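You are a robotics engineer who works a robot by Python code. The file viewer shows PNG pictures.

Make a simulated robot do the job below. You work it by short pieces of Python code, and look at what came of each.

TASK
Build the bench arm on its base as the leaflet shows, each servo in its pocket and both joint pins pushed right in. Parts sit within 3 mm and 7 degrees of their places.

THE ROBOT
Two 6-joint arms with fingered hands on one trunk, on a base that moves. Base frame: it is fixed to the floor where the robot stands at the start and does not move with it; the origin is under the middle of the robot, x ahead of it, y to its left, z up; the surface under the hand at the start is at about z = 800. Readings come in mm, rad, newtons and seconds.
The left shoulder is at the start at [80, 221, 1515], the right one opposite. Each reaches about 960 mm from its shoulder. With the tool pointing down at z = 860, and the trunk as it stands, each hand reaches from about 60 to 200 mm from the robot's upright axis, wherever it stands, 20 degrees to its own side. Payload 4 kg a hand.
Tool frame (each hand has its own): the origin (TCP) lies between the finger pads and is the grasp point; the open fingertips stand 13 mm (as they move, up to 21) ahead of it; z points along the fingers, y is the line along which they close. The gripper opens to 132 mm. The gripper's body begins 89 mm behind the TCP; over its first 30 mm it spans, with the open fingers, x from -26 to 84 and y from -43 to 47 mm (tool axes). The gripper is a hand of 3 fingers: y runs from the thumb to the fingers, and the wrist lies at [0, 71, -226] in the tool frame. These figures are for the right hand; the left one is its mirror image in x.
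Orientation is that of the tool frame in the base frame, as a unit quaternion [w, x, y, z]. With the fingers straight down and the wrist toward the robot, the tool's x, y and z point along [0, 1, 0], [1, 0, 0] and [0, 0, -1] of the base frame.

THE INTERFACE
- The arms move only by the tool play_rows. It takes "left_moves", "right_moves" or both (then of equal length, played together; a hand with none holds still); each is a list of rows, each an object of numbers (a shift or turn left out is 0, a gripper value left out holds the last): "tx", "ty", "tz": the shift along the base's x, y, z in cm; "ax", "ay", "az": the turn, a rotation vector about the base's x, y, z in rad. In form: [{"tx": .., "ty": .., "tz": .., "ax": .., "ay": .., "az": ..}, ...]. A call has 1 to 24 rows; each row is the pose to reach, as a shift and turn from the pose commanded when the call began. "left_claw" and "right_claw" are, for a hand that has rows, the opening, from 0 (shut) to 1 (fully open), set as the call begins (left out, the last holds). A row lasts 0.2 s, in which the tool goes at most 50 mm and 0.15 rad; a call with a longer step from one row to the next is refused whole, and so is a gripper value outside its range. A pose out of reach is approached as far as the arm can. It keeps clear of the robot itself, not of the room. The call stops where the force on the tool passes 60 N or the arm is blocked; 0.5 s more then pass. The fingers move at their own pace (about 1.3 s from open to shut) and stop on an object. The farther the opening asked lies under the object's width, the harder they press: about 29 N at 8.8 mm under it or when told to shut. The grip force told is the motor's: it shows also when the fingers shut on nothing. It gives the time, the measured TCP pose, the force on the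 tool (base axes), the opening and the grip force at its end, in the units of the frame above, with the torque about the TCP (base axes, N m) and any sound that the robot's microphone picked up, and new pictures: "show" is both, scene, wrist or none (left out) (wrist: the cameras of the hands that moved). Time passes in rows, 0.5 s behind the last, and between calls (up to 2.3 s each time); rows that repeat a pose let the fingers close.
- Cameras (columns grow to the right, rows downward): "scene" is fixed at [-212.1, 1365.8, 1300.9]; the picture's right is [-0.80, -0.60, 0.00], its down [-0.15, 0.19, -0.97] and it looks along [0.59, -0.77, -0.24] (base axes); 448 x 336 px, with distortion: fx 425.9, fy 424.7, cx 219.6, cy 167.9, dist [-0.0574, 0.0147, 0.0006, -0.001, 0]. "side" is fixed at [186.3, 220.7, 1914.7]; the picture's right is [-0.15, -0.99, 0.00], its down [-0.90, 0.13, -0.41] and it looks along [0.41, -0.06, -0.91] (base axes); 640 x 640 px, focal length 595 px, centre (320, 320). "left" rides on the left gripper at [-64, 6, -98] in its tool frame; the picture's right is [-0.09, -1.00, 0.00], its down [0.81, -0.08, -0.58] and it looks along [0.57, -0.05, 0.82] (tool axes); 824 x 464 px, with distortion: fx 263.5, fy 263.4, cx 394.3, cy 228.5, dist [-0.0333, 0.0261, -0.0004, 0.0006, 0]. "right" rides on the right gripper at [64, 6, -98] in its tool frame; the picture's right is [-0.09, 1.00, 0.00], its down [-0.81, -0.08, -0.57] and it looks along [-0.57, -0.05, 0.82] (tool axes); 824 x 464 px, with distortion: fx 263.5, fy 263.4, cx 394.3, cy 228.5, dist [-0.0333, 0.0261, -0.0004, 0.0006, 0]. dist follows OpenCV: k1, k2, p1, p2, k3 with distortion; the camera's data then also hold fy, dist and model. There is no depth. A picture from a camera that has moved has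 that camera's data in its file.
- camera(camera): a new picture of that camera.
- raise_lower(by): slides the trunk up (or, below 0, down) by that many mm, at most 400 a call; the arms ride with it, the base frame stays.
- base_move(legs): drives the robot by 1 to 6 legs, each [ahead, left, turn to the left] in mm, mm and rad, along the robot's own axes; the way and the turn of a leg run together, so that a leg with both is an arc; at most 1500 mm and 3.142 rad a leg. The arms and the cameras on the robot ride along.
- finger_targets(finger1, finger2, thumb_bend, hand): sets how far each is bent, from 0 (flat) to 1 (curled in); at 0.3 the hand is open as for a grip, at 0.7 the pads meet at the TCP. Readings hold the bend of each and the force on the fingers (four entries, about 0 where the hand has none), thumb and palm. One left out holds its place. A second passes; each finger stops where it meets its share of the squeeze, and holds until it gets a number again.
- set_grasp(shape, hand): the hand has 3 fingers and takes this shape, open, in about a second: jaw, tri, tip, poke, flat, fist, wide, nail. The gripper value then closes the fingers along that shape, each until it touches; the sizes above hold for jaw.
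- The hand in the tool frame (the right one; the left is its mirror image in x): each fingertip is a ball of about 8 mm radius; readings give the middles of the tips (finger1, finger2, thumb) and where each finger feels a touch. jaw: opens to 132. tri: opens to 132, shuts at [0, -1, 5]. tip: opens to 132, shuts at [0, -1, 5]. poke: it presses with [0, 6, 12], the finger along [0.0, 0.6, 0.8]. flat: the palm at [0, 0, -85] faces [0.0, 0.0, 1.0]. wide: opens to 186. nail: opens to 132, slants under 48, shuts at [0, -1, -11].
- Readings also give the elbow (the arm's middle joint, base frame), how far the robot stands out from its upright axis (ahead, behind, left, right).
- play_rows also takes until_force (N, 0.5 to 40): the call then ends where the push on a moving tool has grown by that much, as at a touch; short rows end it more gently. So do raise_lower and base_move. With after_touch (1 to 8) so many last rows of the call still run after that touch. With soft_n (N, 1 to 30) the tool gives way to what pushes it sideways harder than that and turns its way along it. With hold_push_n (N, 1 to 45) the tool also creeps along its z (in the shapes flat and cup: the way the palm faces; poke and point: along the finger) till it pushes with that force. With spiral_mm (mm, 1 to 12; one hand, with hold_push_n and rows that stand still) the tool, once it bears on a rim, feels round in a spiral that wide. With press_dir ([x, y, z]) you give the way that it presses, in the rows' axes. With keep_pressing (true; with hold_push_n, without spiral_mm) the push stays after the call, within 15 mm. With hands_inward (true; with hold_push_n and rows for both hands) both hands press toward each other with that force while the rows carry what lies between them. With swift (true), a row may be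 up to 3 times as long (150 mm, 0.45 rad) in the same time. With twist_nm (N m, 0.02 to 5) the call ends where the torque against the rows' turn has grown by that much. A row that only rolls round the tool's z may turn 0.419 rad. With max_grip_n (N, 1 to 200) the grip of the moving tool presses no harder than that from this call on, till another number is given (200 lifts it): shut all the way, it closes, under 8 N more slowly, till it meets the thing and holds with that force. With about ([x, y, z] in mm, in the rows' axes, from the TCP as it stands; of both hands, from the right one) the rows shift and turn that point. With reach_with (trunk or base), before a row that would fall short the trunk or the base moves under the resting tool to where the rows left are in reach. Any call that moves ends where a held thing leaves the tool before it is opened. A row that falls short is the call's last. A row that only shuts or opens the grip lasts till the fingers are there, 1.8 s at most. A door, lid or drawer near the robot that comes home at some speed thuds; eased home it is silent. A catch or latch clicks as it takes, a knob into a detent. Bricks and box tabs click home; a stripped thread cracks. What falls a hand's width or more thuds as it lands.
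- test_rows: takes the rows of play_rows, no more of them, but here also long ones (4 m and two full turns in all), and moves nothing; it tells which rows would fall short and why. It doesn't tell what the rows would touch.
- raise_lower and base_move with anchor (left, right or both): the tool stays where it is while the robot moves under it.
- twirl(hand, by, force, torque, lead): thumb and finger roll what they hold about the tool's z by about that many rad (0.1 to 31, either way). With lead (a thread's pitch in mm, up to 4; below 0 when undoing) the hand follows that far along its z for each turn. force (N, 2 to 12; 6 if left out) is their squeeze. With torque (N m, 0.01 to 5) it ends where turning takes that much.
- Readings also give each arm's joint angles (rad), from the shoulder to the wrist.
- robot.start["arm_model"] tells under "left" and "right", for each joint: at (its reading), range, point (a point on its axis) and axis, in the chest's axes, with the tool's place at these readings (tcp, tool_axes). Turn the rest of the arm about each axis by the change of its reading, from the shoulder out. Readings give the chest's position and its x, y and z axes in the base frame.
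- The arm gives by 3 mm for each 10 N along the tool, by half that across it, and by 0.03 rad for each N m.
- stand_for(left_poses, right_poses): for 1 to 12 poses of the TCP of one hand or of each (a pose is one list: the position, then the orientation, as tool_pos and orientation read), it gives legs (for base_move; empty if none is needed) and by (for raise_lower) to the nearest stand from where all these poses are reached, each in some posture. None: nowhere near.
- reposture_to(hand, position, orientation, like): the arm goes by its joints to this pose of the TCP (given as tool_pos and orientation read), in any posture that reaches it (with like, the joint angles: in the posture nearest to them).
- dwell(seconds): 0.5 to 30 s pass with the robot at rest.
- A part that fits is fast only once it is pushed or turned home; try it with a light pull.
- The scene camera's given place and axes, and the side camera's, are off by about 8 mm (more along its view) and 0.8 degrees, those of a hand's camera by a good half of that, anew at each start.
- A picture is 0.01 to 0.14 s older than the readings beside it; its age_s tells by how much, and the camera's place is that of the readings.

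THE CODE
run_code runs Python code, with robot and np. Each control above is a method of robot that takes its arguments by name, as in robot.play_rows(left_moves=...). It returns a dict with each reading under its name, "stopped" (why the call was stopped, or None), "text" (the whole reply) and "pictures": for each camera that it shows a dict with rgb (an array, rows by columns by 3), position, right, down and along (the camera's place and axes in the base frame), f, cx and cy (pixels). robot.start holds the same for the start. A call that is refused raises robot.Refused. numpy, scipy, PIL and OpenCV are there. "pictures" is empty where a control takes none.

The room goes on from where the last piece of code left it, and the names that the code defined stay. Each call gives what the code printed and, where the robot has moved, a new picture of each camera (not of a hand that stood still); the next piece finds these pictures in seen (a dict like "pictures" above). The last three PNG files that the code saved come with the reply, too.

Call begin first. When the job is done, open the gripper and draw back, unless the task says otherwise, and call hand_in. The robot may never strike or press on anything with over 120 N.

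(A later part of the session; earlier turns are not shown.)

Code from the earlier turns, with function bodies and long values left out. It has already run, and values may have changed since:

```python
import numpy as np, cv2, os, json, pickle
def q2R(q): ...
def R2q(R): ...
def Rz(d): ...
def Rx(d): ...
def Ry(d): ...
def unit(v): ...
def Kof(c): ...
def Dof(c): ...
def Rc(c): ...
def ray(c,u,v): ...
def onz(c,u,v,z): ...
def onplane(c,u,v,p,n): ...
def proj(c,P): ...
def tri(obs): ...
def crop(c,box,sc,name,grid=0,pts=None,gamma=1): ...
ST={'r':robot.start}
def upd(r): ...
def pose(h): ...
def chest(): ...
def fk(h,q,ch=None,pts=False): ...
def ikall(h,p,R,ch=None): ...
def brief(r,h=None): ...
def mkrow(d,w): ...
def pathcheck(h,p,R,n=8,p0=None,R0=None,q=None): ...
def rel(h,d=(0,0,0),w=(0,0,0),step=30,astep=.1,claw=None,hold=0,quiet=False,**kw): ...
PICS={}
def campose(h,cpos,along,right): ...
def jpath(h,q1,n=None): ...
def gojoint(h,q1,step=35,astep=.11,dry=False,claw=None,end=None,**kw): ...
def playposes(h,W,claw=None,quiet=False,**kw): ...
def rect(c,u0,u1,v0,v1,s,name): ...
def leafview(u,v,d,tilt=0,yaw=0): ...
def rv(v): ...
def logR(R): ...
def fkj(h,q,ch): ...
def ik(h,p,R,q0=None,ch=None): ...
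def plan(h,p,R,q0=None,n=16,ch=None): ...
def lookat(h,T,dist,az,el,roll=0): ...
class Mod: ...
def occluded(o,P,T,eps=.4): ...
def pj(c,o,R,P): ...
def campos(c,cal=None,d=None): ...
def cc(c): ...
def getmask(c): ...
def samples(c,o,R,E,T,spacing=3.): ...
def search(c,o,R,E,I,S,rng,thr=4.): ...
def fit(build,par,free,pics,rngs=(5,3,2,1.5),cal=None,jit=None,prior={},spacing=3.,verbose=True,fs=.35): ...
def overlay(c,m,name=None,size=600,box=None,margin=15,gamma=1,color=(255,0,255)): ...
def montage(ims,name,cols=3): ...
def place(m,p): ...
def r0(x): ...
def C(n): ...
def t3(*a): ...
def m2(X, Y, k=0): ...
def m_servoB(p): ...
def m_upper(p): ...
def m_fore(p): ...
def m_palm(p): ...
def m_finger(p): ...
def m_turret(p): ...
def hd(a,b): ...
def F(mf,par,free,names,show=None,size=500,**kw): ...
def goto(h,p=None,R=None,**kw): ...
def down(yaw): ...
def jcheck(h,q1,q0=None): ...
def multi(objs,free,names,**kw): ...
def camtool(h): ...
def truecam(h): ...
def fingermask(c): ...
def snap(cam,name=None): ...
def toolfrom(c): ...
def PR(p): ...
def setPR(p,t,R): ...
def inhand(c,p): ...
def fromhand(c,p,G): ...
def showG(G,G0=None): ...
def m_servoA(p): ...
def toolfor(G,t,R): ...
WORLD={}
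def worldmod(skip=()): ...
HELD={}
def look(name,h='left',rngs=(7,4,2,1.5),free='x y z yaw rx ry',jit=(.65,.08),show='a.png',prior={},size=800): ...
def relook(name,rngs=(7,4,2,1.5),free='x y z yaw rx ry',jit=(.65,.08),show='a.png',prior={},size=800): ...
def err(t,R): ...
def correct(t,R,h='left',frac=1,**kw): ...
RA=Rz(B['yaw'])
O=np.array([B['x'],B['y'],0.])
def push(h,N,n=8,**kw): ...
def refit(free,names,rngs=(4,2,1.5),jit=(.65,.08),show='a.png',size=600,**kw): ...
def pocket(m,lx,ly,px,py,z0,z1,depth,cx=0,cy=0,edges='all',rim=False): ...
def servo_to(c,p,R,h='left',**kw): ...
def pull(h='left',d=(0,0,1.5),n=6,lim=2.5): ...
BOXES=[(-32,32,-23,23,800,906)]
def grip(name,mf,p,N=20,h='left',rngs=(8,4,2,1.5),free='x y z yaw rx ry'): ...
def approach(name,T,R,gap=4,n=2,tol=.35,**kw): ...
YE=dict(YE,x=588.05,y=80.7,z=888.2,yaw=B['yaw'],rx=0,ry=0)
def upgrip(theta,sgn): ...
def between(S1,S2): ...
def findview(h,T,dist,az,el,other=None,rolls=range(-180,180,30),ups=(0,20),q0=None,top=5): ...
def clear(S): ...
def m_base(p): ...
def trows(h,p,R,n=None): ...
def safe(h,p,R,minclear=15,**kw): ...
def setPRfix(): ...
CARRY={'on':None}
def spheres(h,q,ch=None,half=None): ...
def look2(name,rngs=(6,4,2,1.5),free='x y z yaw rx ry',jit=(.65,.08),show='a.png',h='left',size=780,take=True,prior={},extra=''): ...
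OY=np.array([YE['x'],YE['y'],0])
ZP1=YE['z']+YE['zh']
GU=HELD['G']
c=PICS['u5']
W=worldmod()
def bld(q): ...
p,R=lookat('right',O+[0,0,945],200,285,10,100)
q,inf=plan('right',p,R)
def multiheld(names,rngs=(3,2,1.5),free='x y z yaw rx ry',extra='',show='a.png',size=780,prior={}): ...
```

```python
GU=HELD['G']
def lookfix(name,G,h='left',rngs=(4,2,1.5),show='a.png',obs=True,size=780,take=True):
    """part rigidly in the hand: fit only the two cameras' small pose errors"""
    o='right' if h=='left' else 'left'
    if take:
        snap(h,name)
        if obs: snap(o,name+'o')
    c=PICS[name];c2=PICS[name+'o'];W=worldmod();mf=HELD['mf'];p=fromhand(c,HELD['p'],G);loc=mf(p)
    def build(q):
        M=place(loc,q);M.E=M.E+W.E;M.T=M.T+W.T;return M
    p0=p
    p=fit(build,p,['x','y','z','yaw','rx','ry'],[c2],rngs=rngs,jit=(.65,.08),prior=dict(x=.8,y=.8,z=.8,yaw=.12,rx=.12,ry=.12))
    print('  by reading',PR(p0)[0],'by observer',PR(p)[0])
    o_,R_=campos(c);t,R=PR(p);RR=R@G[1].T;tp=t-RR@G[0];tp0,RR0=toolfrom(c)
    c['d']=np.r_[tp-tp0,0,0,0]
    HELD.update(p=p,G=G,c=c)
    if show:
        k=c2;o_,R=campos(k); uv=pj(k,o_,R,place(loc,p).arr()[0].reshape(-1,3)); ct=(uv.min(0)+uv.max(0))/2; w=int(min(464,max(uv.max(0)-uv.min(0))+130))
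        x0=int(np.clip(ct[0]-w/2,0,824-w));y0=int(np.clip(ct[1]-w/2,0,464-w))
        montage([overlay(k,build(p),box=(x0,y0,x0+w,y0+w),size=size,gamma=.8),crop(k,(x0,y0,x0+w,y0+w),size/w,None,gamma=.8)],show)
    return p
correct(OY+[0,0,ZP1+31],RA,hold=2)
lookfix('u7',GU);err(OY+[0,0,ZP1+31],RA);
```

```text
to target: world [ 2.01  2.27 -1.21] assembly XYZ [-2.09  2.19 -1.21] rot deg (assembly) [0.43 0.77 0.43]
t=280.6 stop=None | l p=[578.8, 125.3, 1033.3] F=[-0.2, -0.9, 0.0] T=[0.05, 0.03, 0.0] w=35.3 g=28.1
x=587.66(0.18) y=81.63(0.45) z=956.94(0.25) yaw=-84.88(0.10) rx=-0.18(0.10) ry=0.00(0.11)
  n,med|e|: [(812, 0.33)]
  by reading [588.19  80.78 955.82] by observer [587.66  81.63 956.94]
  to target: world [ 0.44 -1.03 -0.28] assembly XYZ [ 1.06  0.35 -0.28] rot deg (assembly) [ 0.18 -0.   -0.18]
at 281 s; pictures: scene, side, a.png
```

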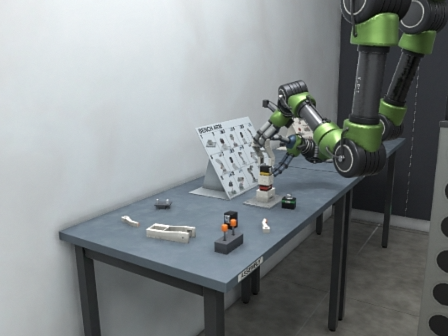

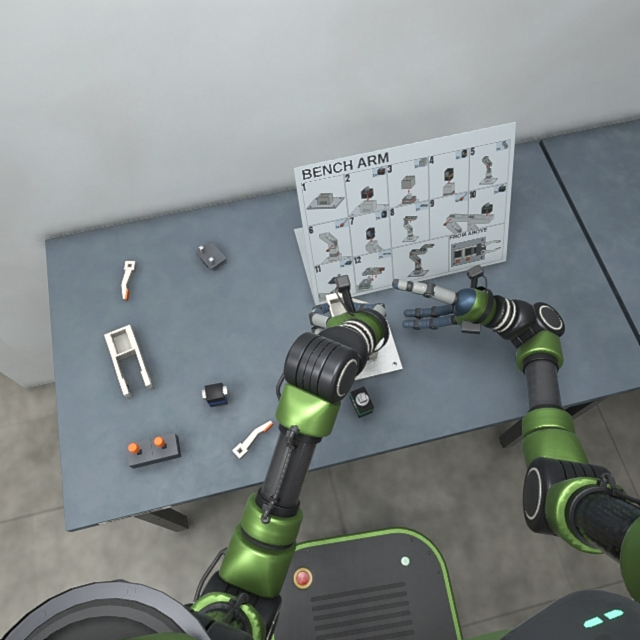

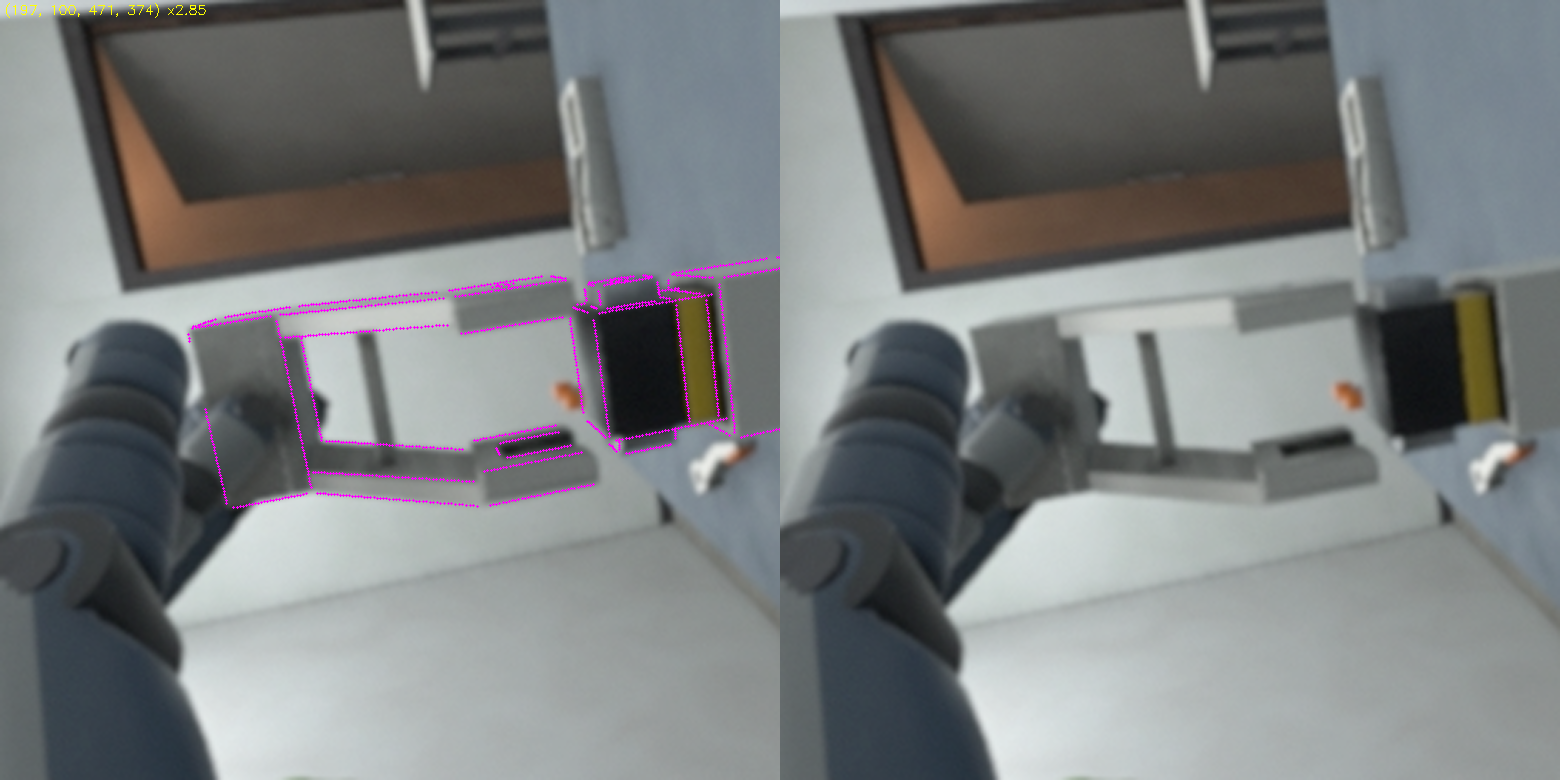

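```python
rel('left',(0.25,-0.6,-2),hold=1,quiet=True)
r=rel('left',(0,0,-17),step=1.2,until_force=4)
lookfix('u8',GU);err(OY+[0,0,ZP1],RA);
```

```text
t=284.0 stop=stopped in row 12 (left hand): the force on the tool changed by as much as was asked; the commanded pose now lies on the row's line, as far along as the tool got | l p=[579.2, 124.9, 1023.9] F=[-0.1, 1.5, 0.3] T=[0.08, 0.0, -0.02] w=35.4 g=27.8
x=587.66(0.18) y=82.30(0.46) z=946.41(0.25) yaw=-84.79(0.10) rx=-0.19(0.10) ry=0.15(0.12)
  n,med|e|: [(798, 0.33)]
  by reading [587.87  80.73 946.28] by observer [587.66  82.3  946.41]
  to target: world [  0.44  -1.7  -20.75] assembly XYZ [  1.73   0.3  -20.75] rot deg (assembly) [ 0.19 -0.15 -0.26]
at 284 s; pictures: scene, left, side, a.png
```

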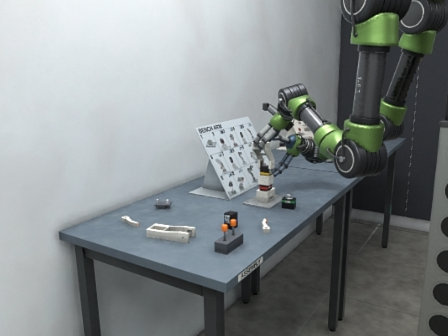

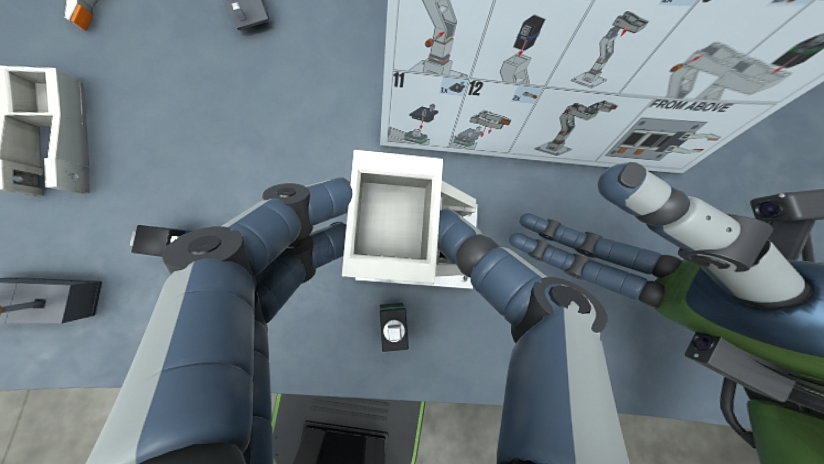

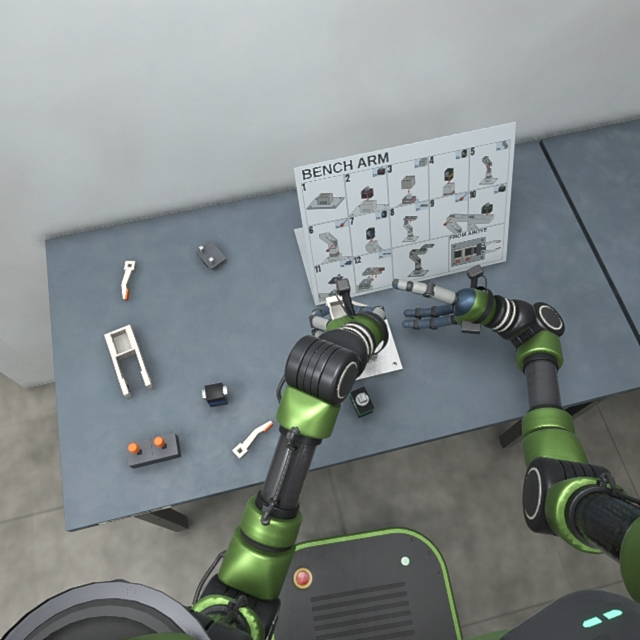

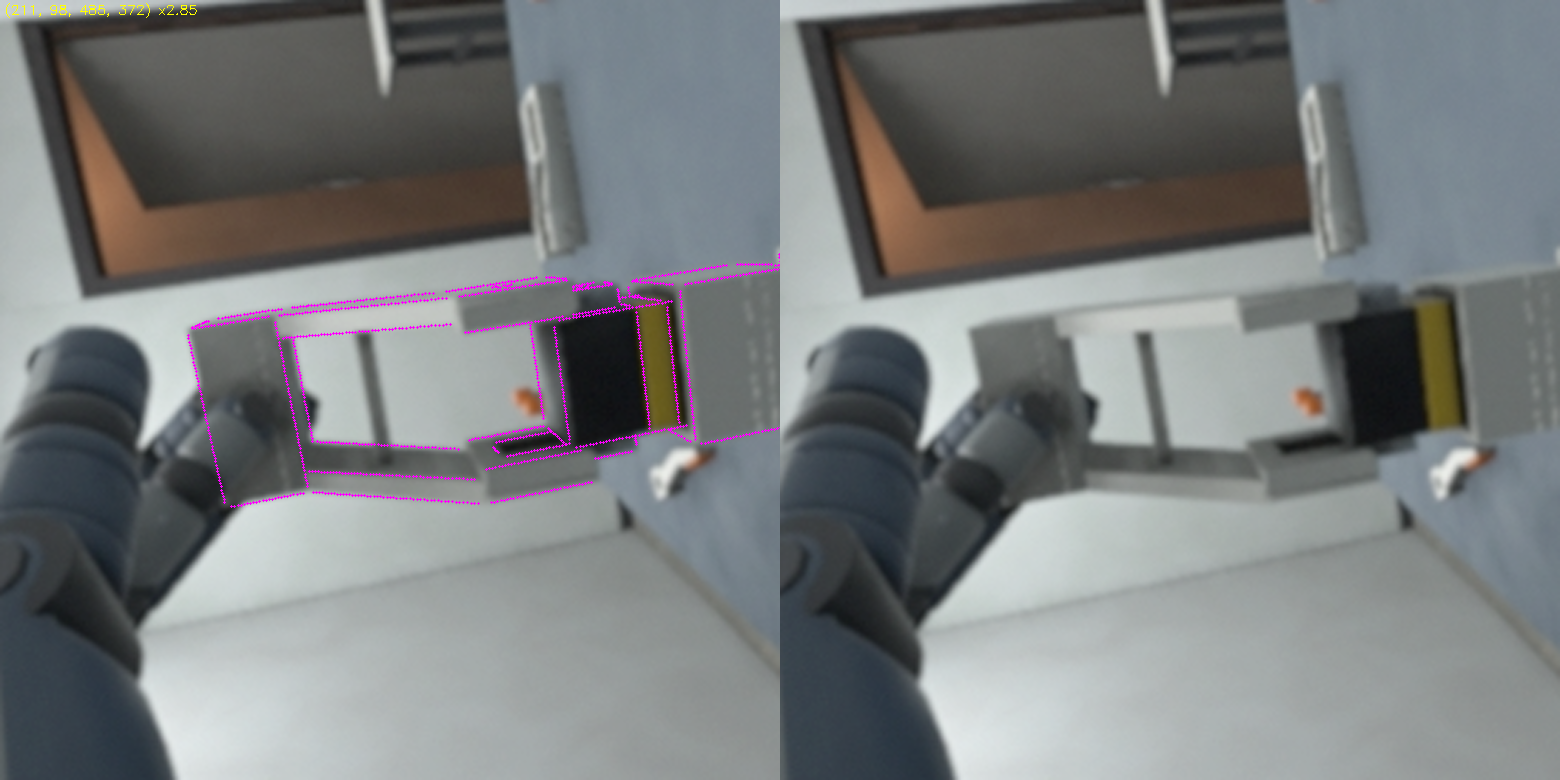

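```python
r=rel('left',(0,0.5,0),hold=2);print(r.get('left_mean force'))
r=rel('left',(0,0,-24),step=1.2,until_force=6)
look2('u9',rngs=(3,2,1.5));err(OY+[0,0,ZP1],RA);
```

```text
t=284.7 stop=None | l p=[579.5, 125.2, 1023.6] F=[0.6, 1.4, 1.0] T=[0.05, 0.03, -0.04] w=35.4 g=27.8
[0.24, 1.72, 1.27]
t=289.8 stop=stopped in row 20 (left hand): the force on the tool changed by as much as was asked; the commanded pose now lies on the row's line, as far along as the tool got | l p=[579.0, 126.5, 1001.8] F=[-0.4, 1.1, 2.2] T=[0.05, -0.01, -0.03] w=35.4 g=27.7
x=587.97(0.13) y=80.50(0.30) z=924.39(0.23) yaw=-85.08(0.14) rx=-0.26(0.15) ry=-0.00(0.20)
  n,med|e|: [(356, 0.21), (747, 0.34)]
in hand t [ 46.03 -45.17  62.8 ] change [ 0.12  0.22 -0.18] rot [0.16 0.03 0.19]
  d [-0.66  0.88  0.43  0.02  0.09 -0.03] [-0.96 -1.28  0.64  0.05  0.08 -0.1 ] tool [ 579.38  125.35 1001.96]
  to target: world [0.13 0.1  1.27] assembly XYZ [-0.09  0.14  1.27] rot deg (assembly) [0.26 0.   0.02]
at 290 s; pictures: scene, left, side, a.png
```

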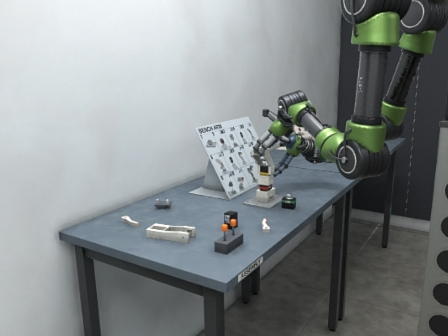

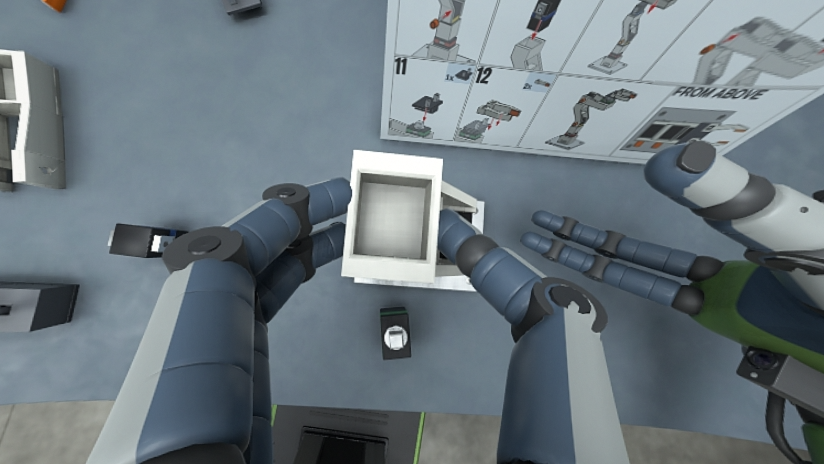

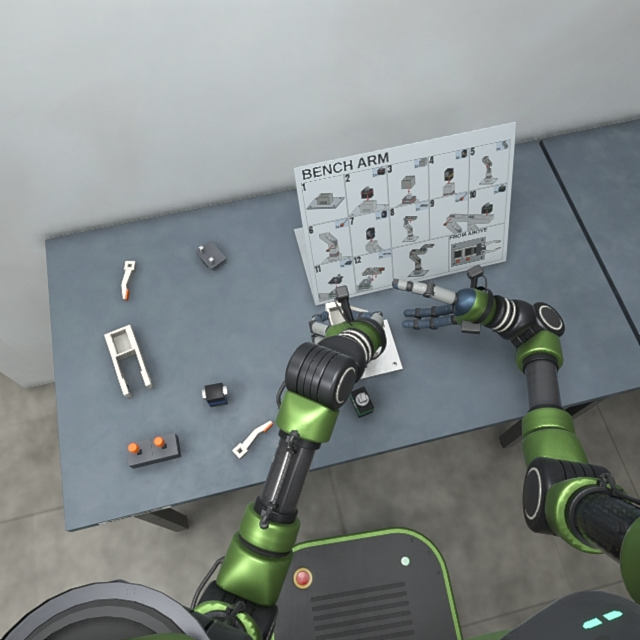

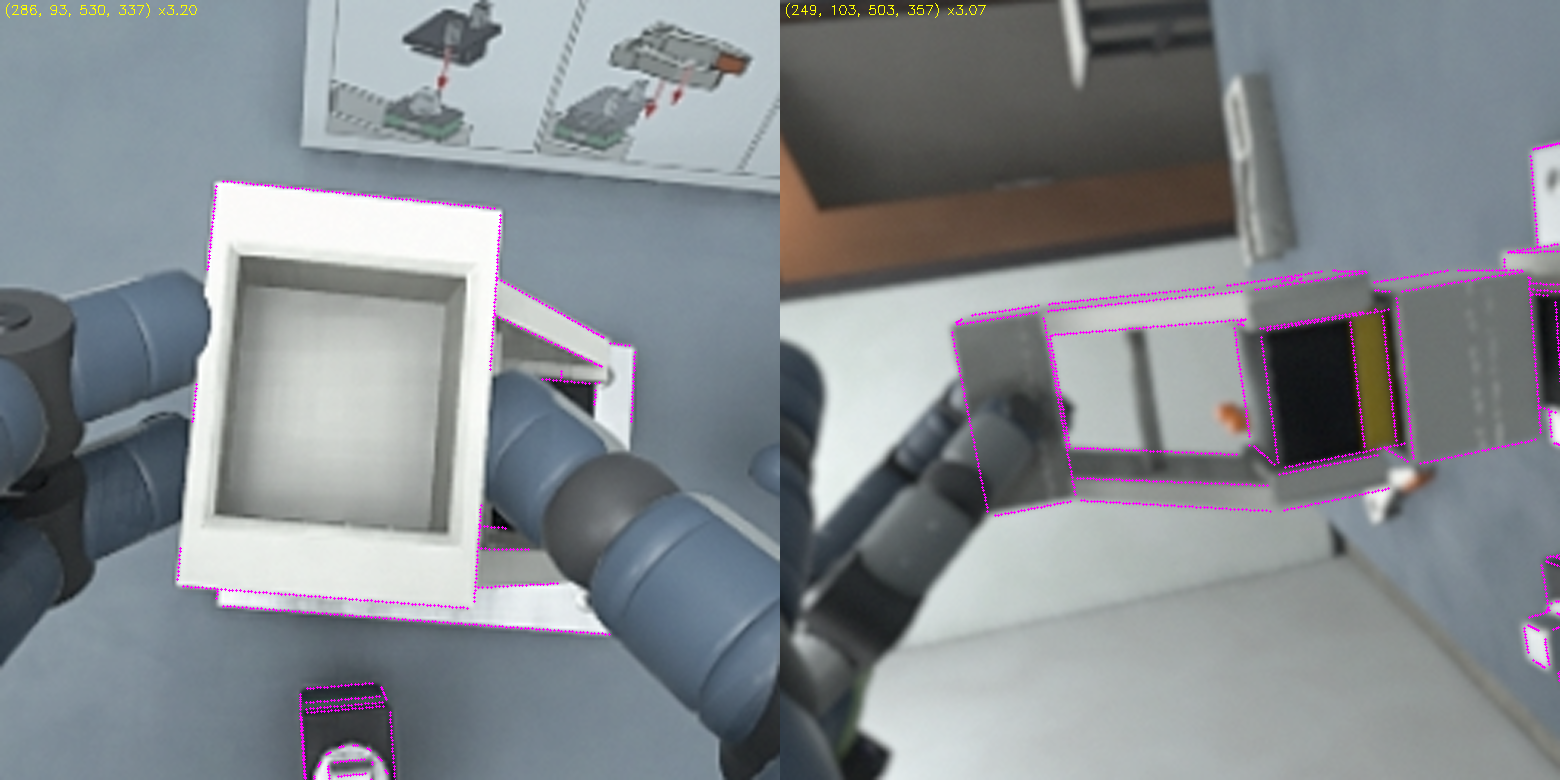

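```python
push('left',9,8,press_dir=[0,0,-1])
look2('u10',rngs=(3,2,1.5),show=None);err(OY+[0,0,ZP1],RA)
```

```text
t=291.6 stop=None | l p=[579.8, 126.1, 1001.6] F=[-0.1, 4.5, 9.8] T=[0.05, -0.03, 0.0] w=35.9 g=27.2
[]
x=587.95(0.13) y=80.92(0.30) z=924.41(0.24) yaw=-85.13(0.15) rx=-0.14(0.16) ry=-0.35(0.21)
  n,med|e|: [(359, 0.2), (744, 0.37)]
in hand t [ 46.01 -44.92  62.2 ] change [-0.01  0.25 -0.59] rot [ 0.13  0.22 -0.01]
  d [-0.29 -0.31 -0.42 -0.05  0.04  0.05] [-0.94 -1.26  0.69  0.05  0.1  -0.1 ] tool [ 579.26  125.84 1001.31]
  to target: world [ 0.15 -0.32  1.24] assembly XYZ [0.34 0.12 1.24] rot deg (assembly) [0.14 0.35 0.08]
at 292 s; pictures: scene, side
```

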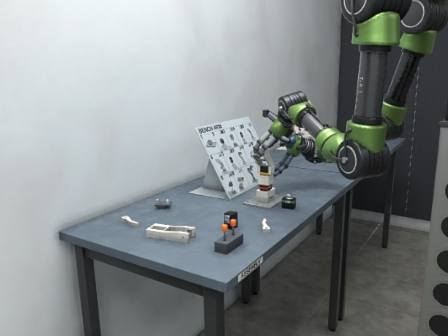

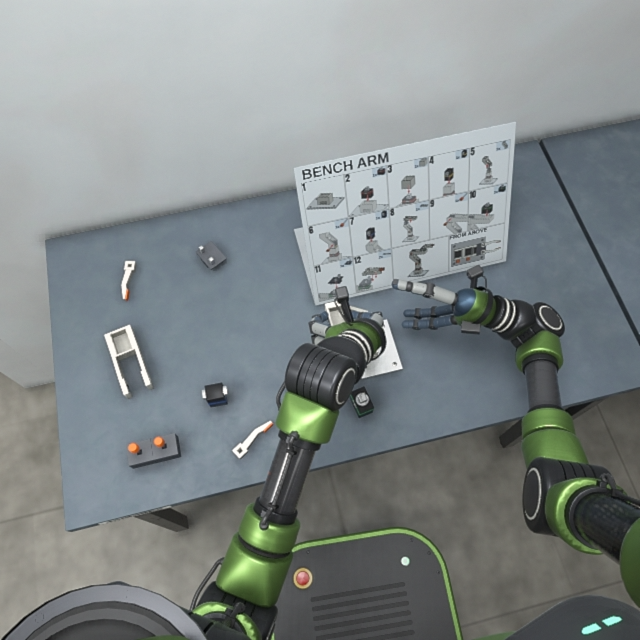

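```python
for i in range(4):
    r=rel('left',(0,0,1),hold=3,quiet=True);print(r['left_mean force'],r.get('heard',''))
    if r['left_mean force'][2]<2: break
r=rel('left',claw=42/132,hold=4);r=rel('left',claw=60/132,hold=4)
UA=dict(HELD['p']);WORLD['UA']=(m_upper,UA);CARRY['on']=None
snap('left','u11');snap('right','u11o');refit(dict(UA='x y z yaw rx ry'),['u11','u11o'],size=780)
```

```text
[-0.61, 3.89, 7.14] 
[0.55, 2.16, 4.54] 
[0.21, 2.45, 4.39] 
[0.66, 2.09, 2.96] 
t=296.7 stop=None | l p=[578.1, 125.2, 1000.3] F=[0.3, 1.0, -0.1] T=[0.03, 0.0, -0.01] w=40.1 g=0.1
t=298.3 stop=None | l p=[578.2, 125.1, 1000.3] F=[0.3, -0.2, 0.2] T=[0.01, -0.01, 0.02] w=59.7 g=0.0
UA.x=587.84(0.12) UA.y=80.95(0.30) UA.z=924.34(0.24) UA.yaw=-85.23(0.13) UA.rx=-0.07(0.15) UA.ry=-0.45(0.20)
  n,med|e|: [(430, 0.2), (739, 0.37)]
at 298 s; pictures: scene, left, side, a.png
```

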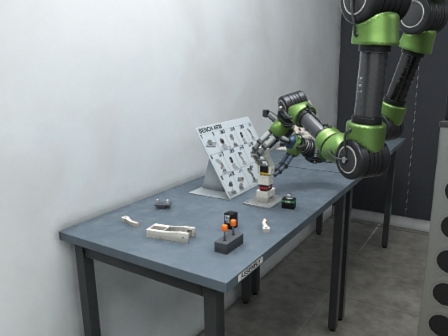

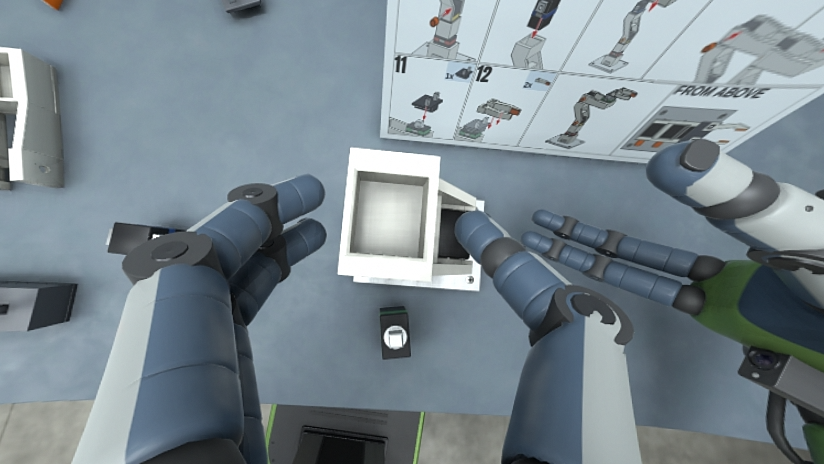

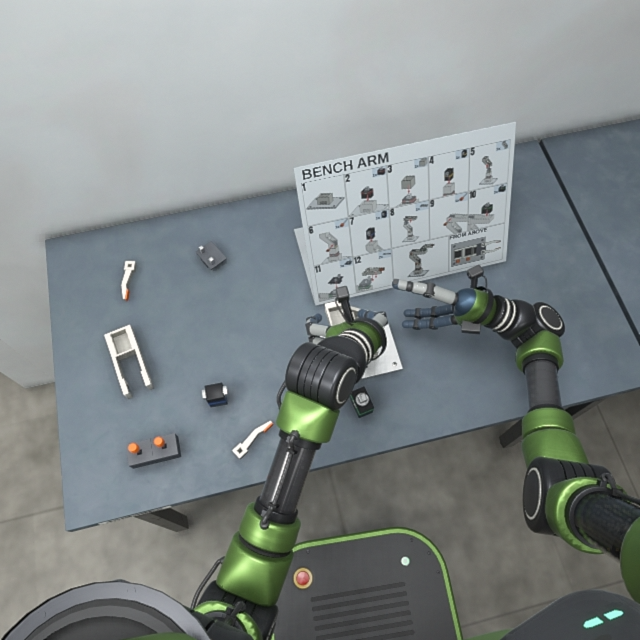

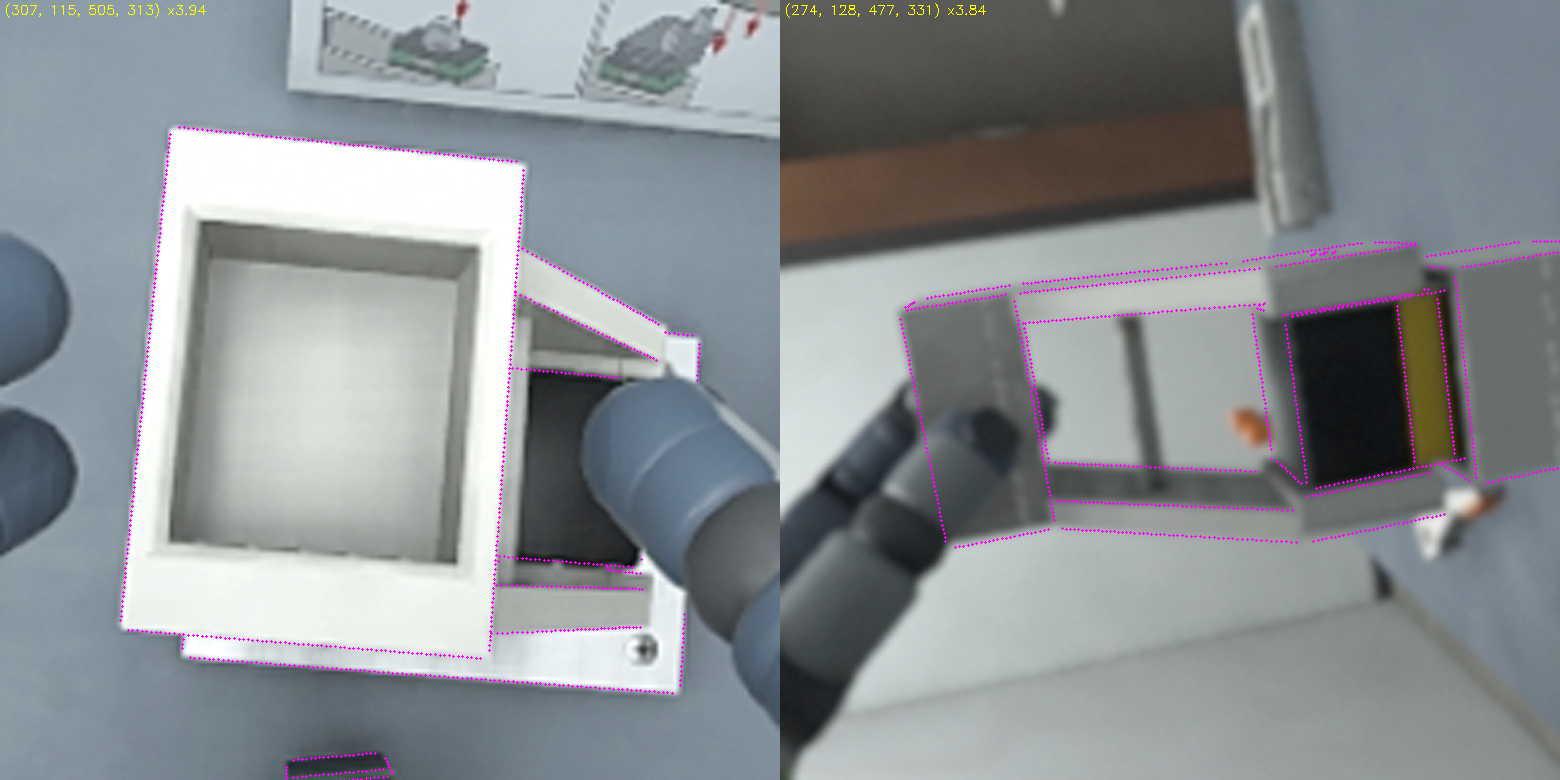

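```python
BOXES[:]=[(-32,32,-23,23,800,870),(-19,19,-27,27,870,940),(-45,10,-27,27,940,965),(-64,-15,-27,27,965,1012)]
z=pose('left')[1][:,2]
rel('left',-z*70,step=10,quiet=True);rel('left',-z*20,claw=1,hold=4)
safe('right',*lookat('right',O+[0,0,945],290,280,20,100))
RH=RA@np.array([np.cross([-1,0,0],[0,1,0]),[-1,0,0],[0,1,0]]).T;print(RH)
for bx,by in((50,130),(-30,130),(-30,20),(-30,220)):
    ch=(np.array([bx,by,1445.]),np.eye(3));print(bx,by)
    for nm,p,R in(('pin1',O+RA@[0,-40,925],RH),('pin1far',O+RA@[0,-120,925],RH),('pin2',O+RA@[-45,-40,1030],RH),('pick',np.array([452,485,870.]),down(130))):
        for q,mg in ikall('left',p,R,ch):
            if q[5]<0: print('   ',nm,q,mg,fk('left',q,ch,pts=True)[2][3])
```

```text
t=301.4 stop=None | l p=[520.6, 120.3, 1071.7] F=[-0.7, 0.6, 0.5] T=[0.02, 0.01, 0.02] w=131.9 g=0.2
t=302.9 stop=None | r p=[617.1, -81.9, 1001.4] F=[0.6, -0.1, 0.1] T=[0.0, 0.03, 0.03] w=131.8 g=0.1
[[ 0.   -0.09  1.  ]
 [ 0.    1.    0.09]
 [-1.    0.    0.  ]]
50 130
    pin1 [-0.86 -0.16  0.    1.4  -2.47 -0.4  -2.2 ] 0.39 [ 112.59  363.97 1069.62]
    pin1far [-1.12 -0.25  0.    1.49 -2.11 -0.6  -2.52] 0.49 [ 100.92  399.98 1073.51]
    pin2 [-0.75 -0.33  0.    1.86 -1.78 -0.14 -2.92] 0.08 [  64.7   405.86 1078.51]
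    pick [ 0.6  -0.11  0.    1.87  0.7  -1.65  1.77] 0.36 [ 122.88  346.01 1069.06]
-30 130
    pin1far [-0.87 -0.14  0.    1.39 -2.44 -0.41 -2.22] 0.42 [  36.24  360.09 1069.36]
    pin2 [-0.58 -0.16  0.    1.72  1.73 -0.03 -0.15] 0.84 [  27.55  360.49 1069.68]
    pick [ 0.49  0.07  0.    1.67  0.68 -1.57  1.84] 0.44 [ 102.94  378.33 1074.82]
-30 20
    pin1 [-0.39 -0.15  0.    1.4   2.52 -0.39 -0.98] 0.34 [  27.94  245.71 1069.52]
    pin2 [-0.24 -0.28  0.    1.83  1.62 -0.37 -0.05] 0.74 [ -18.07  253.98 1074.72]
    pick [ 0.7   0.24  0.    1.45  0.7  -1.66  1.65] 0.34 [ 142.35  318.58 1091.01]
-30 220
    pin1 [-0.85  0.19  0.    1.01 -2.54 -0.44 -2.12] 0.32 [ 116.47  357.51 1084.64]
    pin1far [-1.03  0.06  0.    1.17 -2.21 -0.53 -2.43] 0.57 [  77.11  386.79 1073.86]
    pick [ 0.27 -0.02  0.    1.77  0.63 -1.45  2.02] 0.56 [  75.97  446.61 1070.44]
at 303 s; pictures: scene, right, left, side
```

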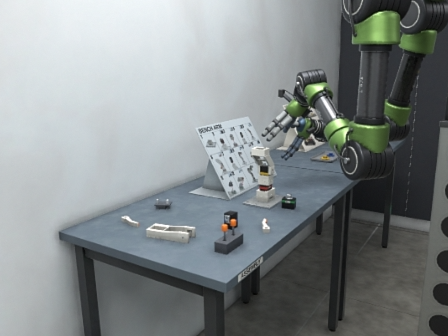

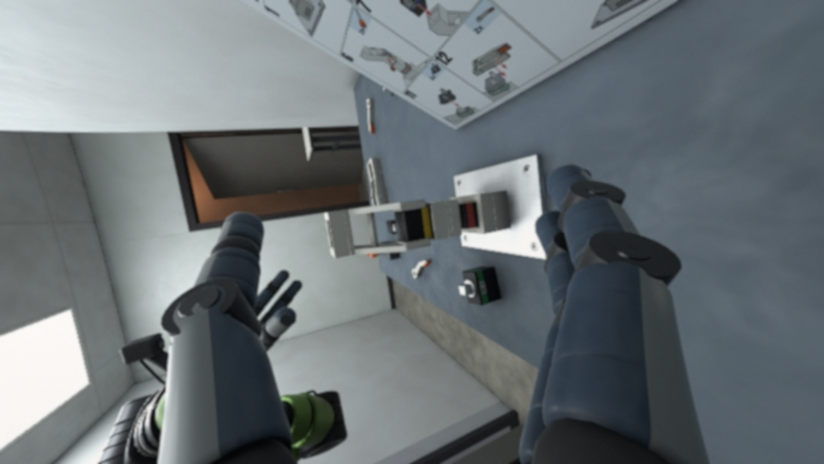

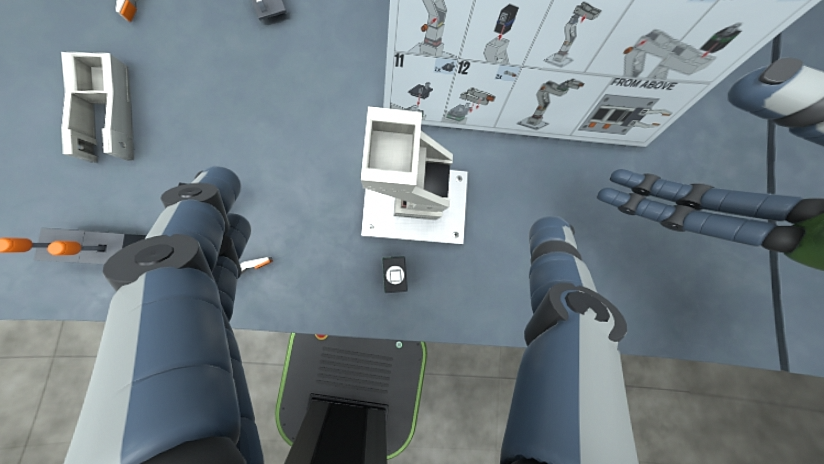

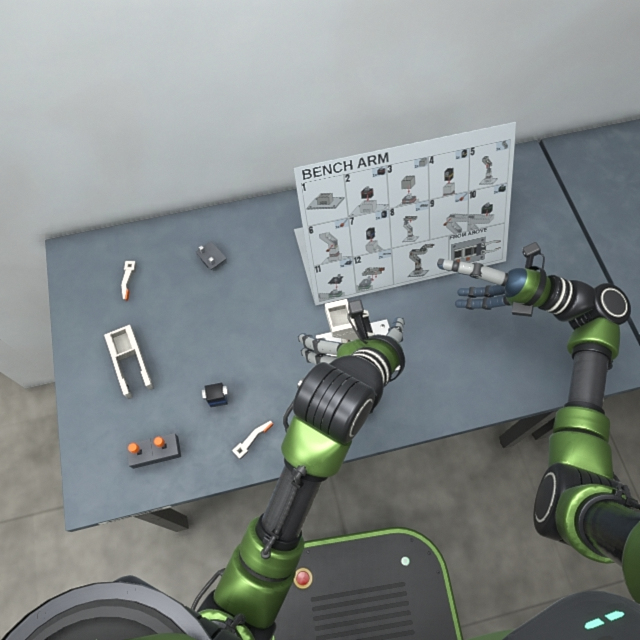

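```python
def RHroll(deg): return RH@rv([0,0,np.radians(deg)])
print(RHroll(60)[:,1])
for bx,by,cz in((50,130,1445),(-20,130,1345),(-20,60,1345),(-20,130,1280),(-20,60,1400)):
    ch=(np.array([bx,by,cz],float),np.eye(3));print(bx,by,cz)
    for roll in(45,70,90,120):
        out=[]
        for nm,p in(('pin1',O+RA@[0,-40,925]),('far',O+RA@[0,-120,925]),('pin2',O+RA@[-45,-40,1030]),('far2',O+RA@[-45,-120,1030])):
            q,e,mg=ik('left',p,RHroll(roll),[-.5,0,0,1.7,0,-.8,2.5],ch)
            if e>1: q,e,mg=ik('left',p,RHroll(roll),[-.5,0,0,1.7,0,-.8,-2.5],ch)
            out.append('%s %s %.0f'%(nm,q[[0,1,3,4,5,6]].round(1),e))
        print('  ',roll,' | '.join(out))
    print('   pick',ik('left',np.array([452,485,870.]),down(130),[0.6,-0.11,0,1.87,0.7,-1.65,1.77],ch))
```

```text
[-0.04  0.5   0.87]
50 130 1445
   45 pin1 [-0.9 -0.2  1.6 -0.9 -0.5  1.9] 0 | far [-1.1 -0.3  1.6 -1.  -0.7  2.2] 0 | pin2 [-0.8 -0.3  2.  -0.5 -0.7  1.5] 0 | far2 [-1.1 -0.4  2.1 -0.8 -0.8  1.8] 0
   70 pin1 [-0.9 -0.1  1.6 -0.8 -0.9  1.5] 0 | far [-1.2 -0.2  1.7 -0.9 -1.   1.7] 0 | pin2 [-0.9 -0.2  2.  -0.6 -1.   1.2] 0 | far2 [-1.1 -0.3  2.1 -0.8 -1.2  1.5] 0
   90 pin1 [-1.  -0.1  1.5 -0.8 -1.1  1.3] 0 | far [-1.2 -0.1  1.6 -0.9 -1.3  1.5] 0 | pin2 [-0.9 -0.2  2.  -0.7 -1.3  1. ] 0 | far2 [-1.1 -0.3  2.  -0.8 -1.4  1.2] 0
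   120 pin1 [-1.   0.   1.4 -1.  -1.4  1. ] 0 | far [-1.2 -0.   1.5 -1.  -1.6  1.1] 0 | pin2 [-1.  -0.1  1.8 -1.  -1.6  0.7] 0 | far2 [-1.2 -0.2  1.9 -1.  -1.7  0.8] 0
   pick (array([ 0.6 , -0.11,  0.  ,  1.87,  0.7 , -1.65,  1.77]), 0.008580775540840602, 0.356573191578919)
-20 130 1345
   45 pin1 [-0.7 -0.1  1.8 -0.4 -0.7  1.4] 0 | far [-0.9 -0.2  1.9 -0.6 -0.8  1.7] 0 | pin2 [-0.6 -0.1  2.1 -0.2 -0.9  1.1] 0 | far2 [-0.8 -0.3  2.2 -0.4 -1.   1.4] 0
   70 pin1 [-0.8 -0.   1.8 -0.6 -1.   1.2] 0 | far [-1.  -0.1  1.9 -0.7 -1.1  1.3] 0 | pin2 [-0.7 -0.   2.1 -0.4 -1.2  0.9] 0 | far2 [-0.9 -0.2  2.2 -0.6 -1.3  1.1] 0
   90 pin1 [-0.8  0.   1.7 -0.7 -1.2  1. ] 0 | far [-1.  -0.1  1.8 -0.8 -1.3  1.1] 0 | pin2 [-0.7  0.   2.1 -0.6 -1.4  0.7] 0 | far2 [-0.9 -0.1  2.2 -0.7 -1.5  0.8] 0
   120 pin1 [-0.9  0.1  1.6 -1.  -1.5  0.7] 0 | far [-1.1  0.   1.7 -1.  -1.6  0.8] 0 | pin2 [-0.8  0.1  2.  -0.9 -1.6  0.4] 0 | far2 [-1.  -0.   2.1 -1.  -1.8  0.5] 0
   pick (array([ 0.5 ,  0.1 ,  0.  ,  1.93,  0.7 , -1.8 ,  2.02]), 0.0003012114187278353, 0.20679941166890115)
-20 60 1345
   45 pin1 [-0.6 -0.2  1.9 -0.2 -0.6  1.1] 0 | far [-0.8 -0.3  2.  -0.5 -0.6  1.5] 0 | pin2 [-0.5 -0.2  2.2  0.  -0.9  0.9] 0 | far2 [-0.6 -0.4  2.4 -0.2 -0.9  1.1] 0
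   70 pin1 [-0.6 -0.1  1.9 -0.4 -0.9  1. ] 0 | far [-0.8 -0.3  2.  -0.6 -1.   1.2] 0 | pin2 [-0.5 -0.1  2.2 -0.3 -1.2  0.8] 0 | far2 [-0.7 -0.3  2.4 -0.4 -1.2  0.9] 0
   90 pin1 [-0.7 -0.1  1.8 -0.6 -1.1  0.9] 0 | far [-0.9 -0.2  2.  -0.7 -1.3  1. ] 0 | pin2 [-0.6 -0.1  2.2 -0.5 -1.4  0.6] 0 | far2 [-0.8 -0.3  2.3 -0.6 -1.4  0.7] 0
   120 pin1 [-0.8 -0.   1.8 -0.9 -1.4  0.6] 0 | far [-0.9 -0.2  1.9 -1.  -1.5  0.7] 0 | pin2 [-0.7 -0.1  2.1 -0.9 -1.5  0.3] 0 | far2 [-0.9 -0.2  2.2 -0.9 -1.7  0.4] 0
   pick (array([ 0.64,  0.2 ,  0.  ,  1.8 ,  0.73, -1.86,  1.9 ]), 0.0004607293697670191, 0.14369510516963135)
-20 130 1280
   45 pin1 [-0.7 -0.   1.9 -0.3 -0.8  1.3] 0 | far [-0.9 -0.2  2.1 -0.5 -0.9  1.5] 0 | pin2 [-0.6 -0.   2.2 -0.2 -1.1  1.1] 0 | far2 [-0.8 -0.2  2.4 -0.4 -1.2  1.3] 0
   70 pin1 [-0.8  0.   1.9 -0.5 -1.2  1.1] 0 | far [-1.  -0.1  2.  -0.6 -1.3  1.2] 0 | pin2 [-0.7  0.   2.2 -0.4 -1.4  0.8] 0 | far2 [-0.9 -0.1  2.4 -0.5 -1.5  1. ] 0
   90 pin1 [-0.8  0.1  1.9 -0.7 -1.4  0.9] 0 | far [-1.  -0.   2.  -0.7 -1.5  1. ] 0 | pin2 [-0.7  0.1  2.2 -0.6 -1.6  0.6] 0 | far2 [-0.9 -0.   2.3 -0.7 -1.7  0.7] 0
   120 pin1 [-0.9  0.1  1.8 -0.9 -1.6  0.5] 0 | far [-1.   0.   1.9 -1.  -1.7  0.6] 0 | pin2 [-0.8  0.1  2.1 -0.9 -1.7  0.2] 0 | far2 [-1.   0.   2.2 -1.  -1.9  0.3] 0
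   pick (array([ 0.5 ,  0.18,  0.  ,  2.04,  0.74, -1.94,  2.15]), 0.008405798723985133, 0.06620236614431185)
-20 60 1400
   45 pin1 [-0.6 -0.2  1.7 -0.3 -0.5  1.2] 0 | far [-0.8 -0.3  1.8 -0.6 -0.5  1.6] 0 | pin2 [-0.5 -0.2  2.1 -0.  -0.7  0.9] 0 | far2 [-0.6 -0.4  2.2 -0.3 -0.7  1.2] 0
   70 pin1 [-0.6 -0.1  1.7 -0.5 -0.8  1.1] 0 | far [-0.8 -0.3  1.8 -0.7 -0.9  1.3] 0 | pin2 [-0.5 -0.2  2.1 -0.3 -1.   0.8] 0 | far2 [-0.7 -0.4  2.2 -0.5 -1.1  1. ] 0
   90 pin1 [-0.7 -0.1  1.7 -0.7 -1.   1. ] 0 | far [-0.9 -0.2  1.8 -0.8 -1.1  1.1] 0 | pin2 [-0.6 -0.2  2.1 -0.5 -1.2  0.7] 0 | far2 [-0.8 -0.3  2.2 -0.6 -1.3  0.9] 0
   120 pin1 [-0.8 -0.   1.6 -1.  -1.3  0.7] 0 | far [-0.9 -0.1  1.7 -1.  -1.5  0.8] 0 | pin2 [-0.7 -0.1  2.  -0.9 -1.4  0.4] 0 | far2 [-0.9 -0.2  2.1 -0.9 -1.6  0.6] 0
   pick (array([ 0.64,  0.16,  0.  ,  1.69,  0.71, -1.75,  1.8 ]), 0.00025795323438589866, 0.2590811157198658)
at 303 s; pictures: none, as the robot has not moved
```

```python
safe('left',[540,300,1080],pose('left')[1])
r=upd(robot.base_move(legs=[[-70,0,0]]));brief(r);print(r['robot x, y, heading'])
TP=np.array([455,485,850.])
VW=[lookat('left',TP,215,195,85),lookat('left',TP,200,215,55),(np.array([455,470,930.]),down(125))]
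ims=[]
for i,(p,R) in enumerate(VW):
    safe('left',p,R,hold=2);c=snap('left','n%d'%i);uv=proj(cc(c),TP)[0];ims.append(crop(c,(uv[0]-90,uv[1]-80,uv[0]+90,uv[1]+80),4.4,None,grid=20,gamma=.8))
montage(ims,'a.png',2)
```

```text
t=304.8 stop=None | l p=[543.0, 299.2, 1076.6] F=[0.1, 0.2, 0.2] T=[0.0, -0.05, 0.01] w=131.9 g=0.0
t=306.7 stop=None | l p=[477.3, 298.5, 1076.1] F=[-1.5, -0.7, -0.1] T=[0.03, 0.0, -0.02] w=131.9 g=0.1 | r p=[549.7, -81.9, 1000.6] F=[-0.1, 0.2, 0.3] T=[-0.03, 0.01, 0.04] w=131.8 g=0.0
[-17.5, 131.4, -0.006]
t=308.8 stop=None | l p=[448.3, 482.9, 949.7] F=[-1.0, -0.2, 0.0] T=[-0.04, -0.01, -0.01] w=131.9 g=0.0
left hand would fall short: row 3, 4, 5, 6, 7 (row 3: the arm would meet the robot's body; short by 4.0 mm and 0.052 rad; no clear posture reaches the last pose from here; it does with the base 71.0 mm ahead and 71.0 to the left; it does with the tool turned by [-0.035, 0.175, 0.192] rad about the base axes; with reach_with the robot looks for a place from which the rows are in reach)
left fingertips at the last pose, as now bent (base frame): [[387.0, 524.0, 936.0], [379.0, 522.0, 913.0], [465.0, 398.0, 911.0]]
Traceback (most recent call last):
  File "code78", line 8, in <module>
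    safe('left',p,R,hold=2);c=snap('left','n%d'%i);uv=proj(cc(c),TP)[0];ims.append(crop(c,(uv[0]-90,uv[1]-80,uv[0]+90,uv[1]+80),4.4,None,grid=20,gamma=.8))
    ~~~~^^^^^^^^^^^^^^^^^^^
  File "code62", line 7, in safe
    if h+' hand would fall short' in t: print(t['text']); raise Exception('would fall short')
                                                          ^^^^^^^^^^^^^^^^^^^^^^^^^^^^^^^^^^^
Exception: would fall short
at 309 s; pictures: scene, right, left, side
```

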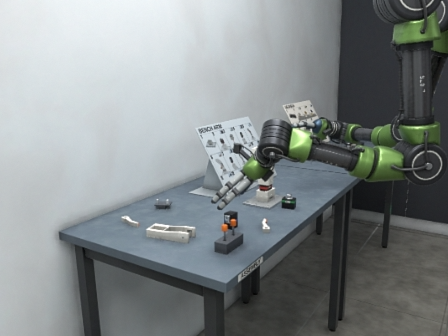

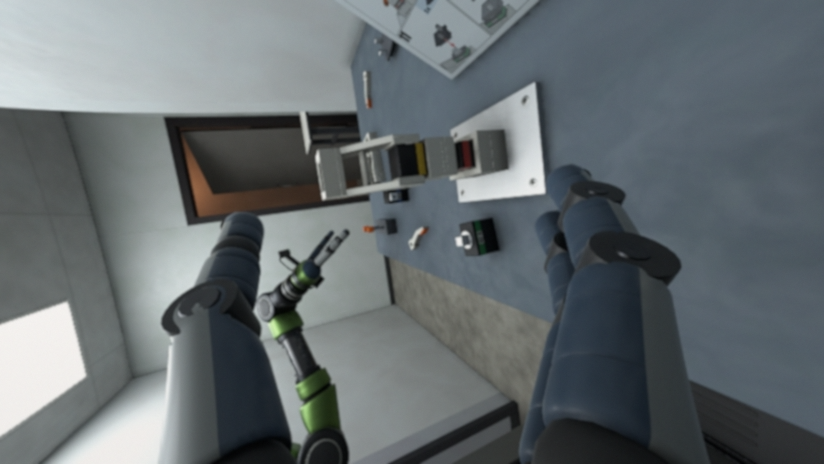

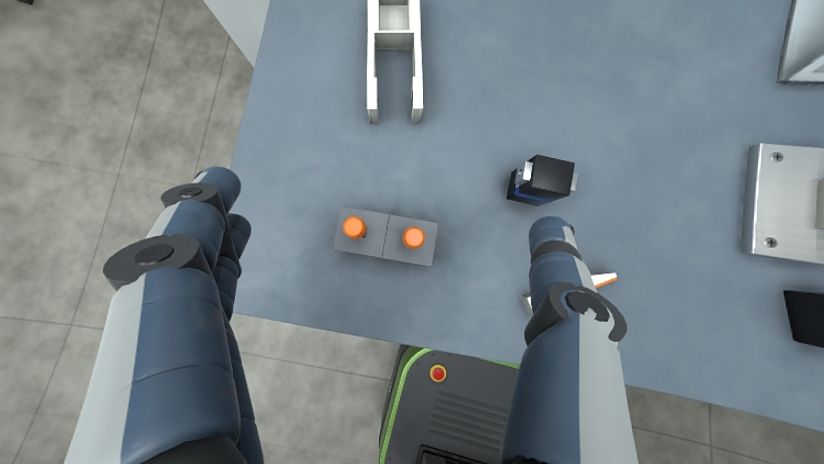

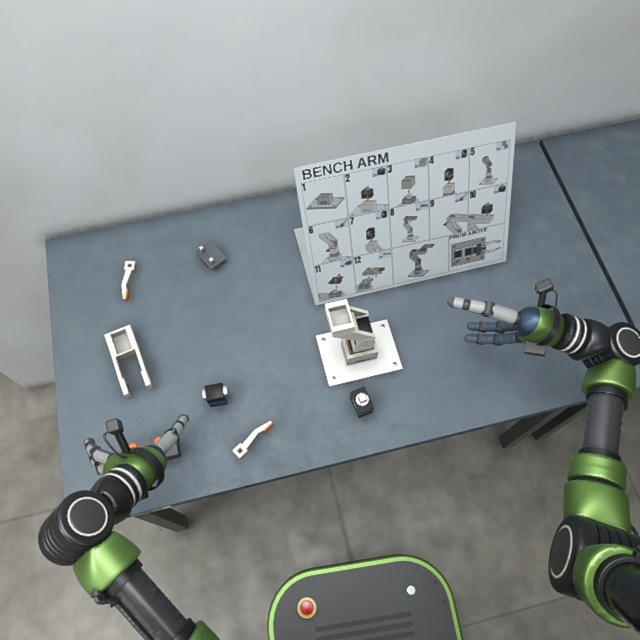

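```python
VW=[(np.array([520,500,925.]),down(110)),(np.array([455,470,925.]),down(125))]
ims=[crop(PICS['n0'],(310,160,470,320),5,None,grid=20,gamma=.8)]
for i,(p,R) in enumerate(VW):
    safe('left',p,R,hold=2);c=snap('left','n%d'%(i+1));uv=proj(cc(c),TP)[0];ims.append(crop(c,(uv[0]-80,uv[1]-80,uv[0]+80,uv[1]+80),5,None,grid=20,gamma=.8))
ims.append(crop(PICS['u4'],(0,220,160,380),5,None,grid=20,gamma=.8))
montage(ims,'a.png',2)
```

```text
t=311.2 stop=None | l p=[521.2, 500.5, 924.2] F=[0.0, 0.1, -0.5] T=[0.02, 0.01, 0.02] w=131.9 g=0.1
t=312.5 stop=None | l p=[454.2, 470.1, 925.5] F=[0.1, -0.4, 1.0] T=[0.0, 0.01, 0.01] w=131.9 g=0.0
at 312 s; pictures: scene, left, side, a.png
```

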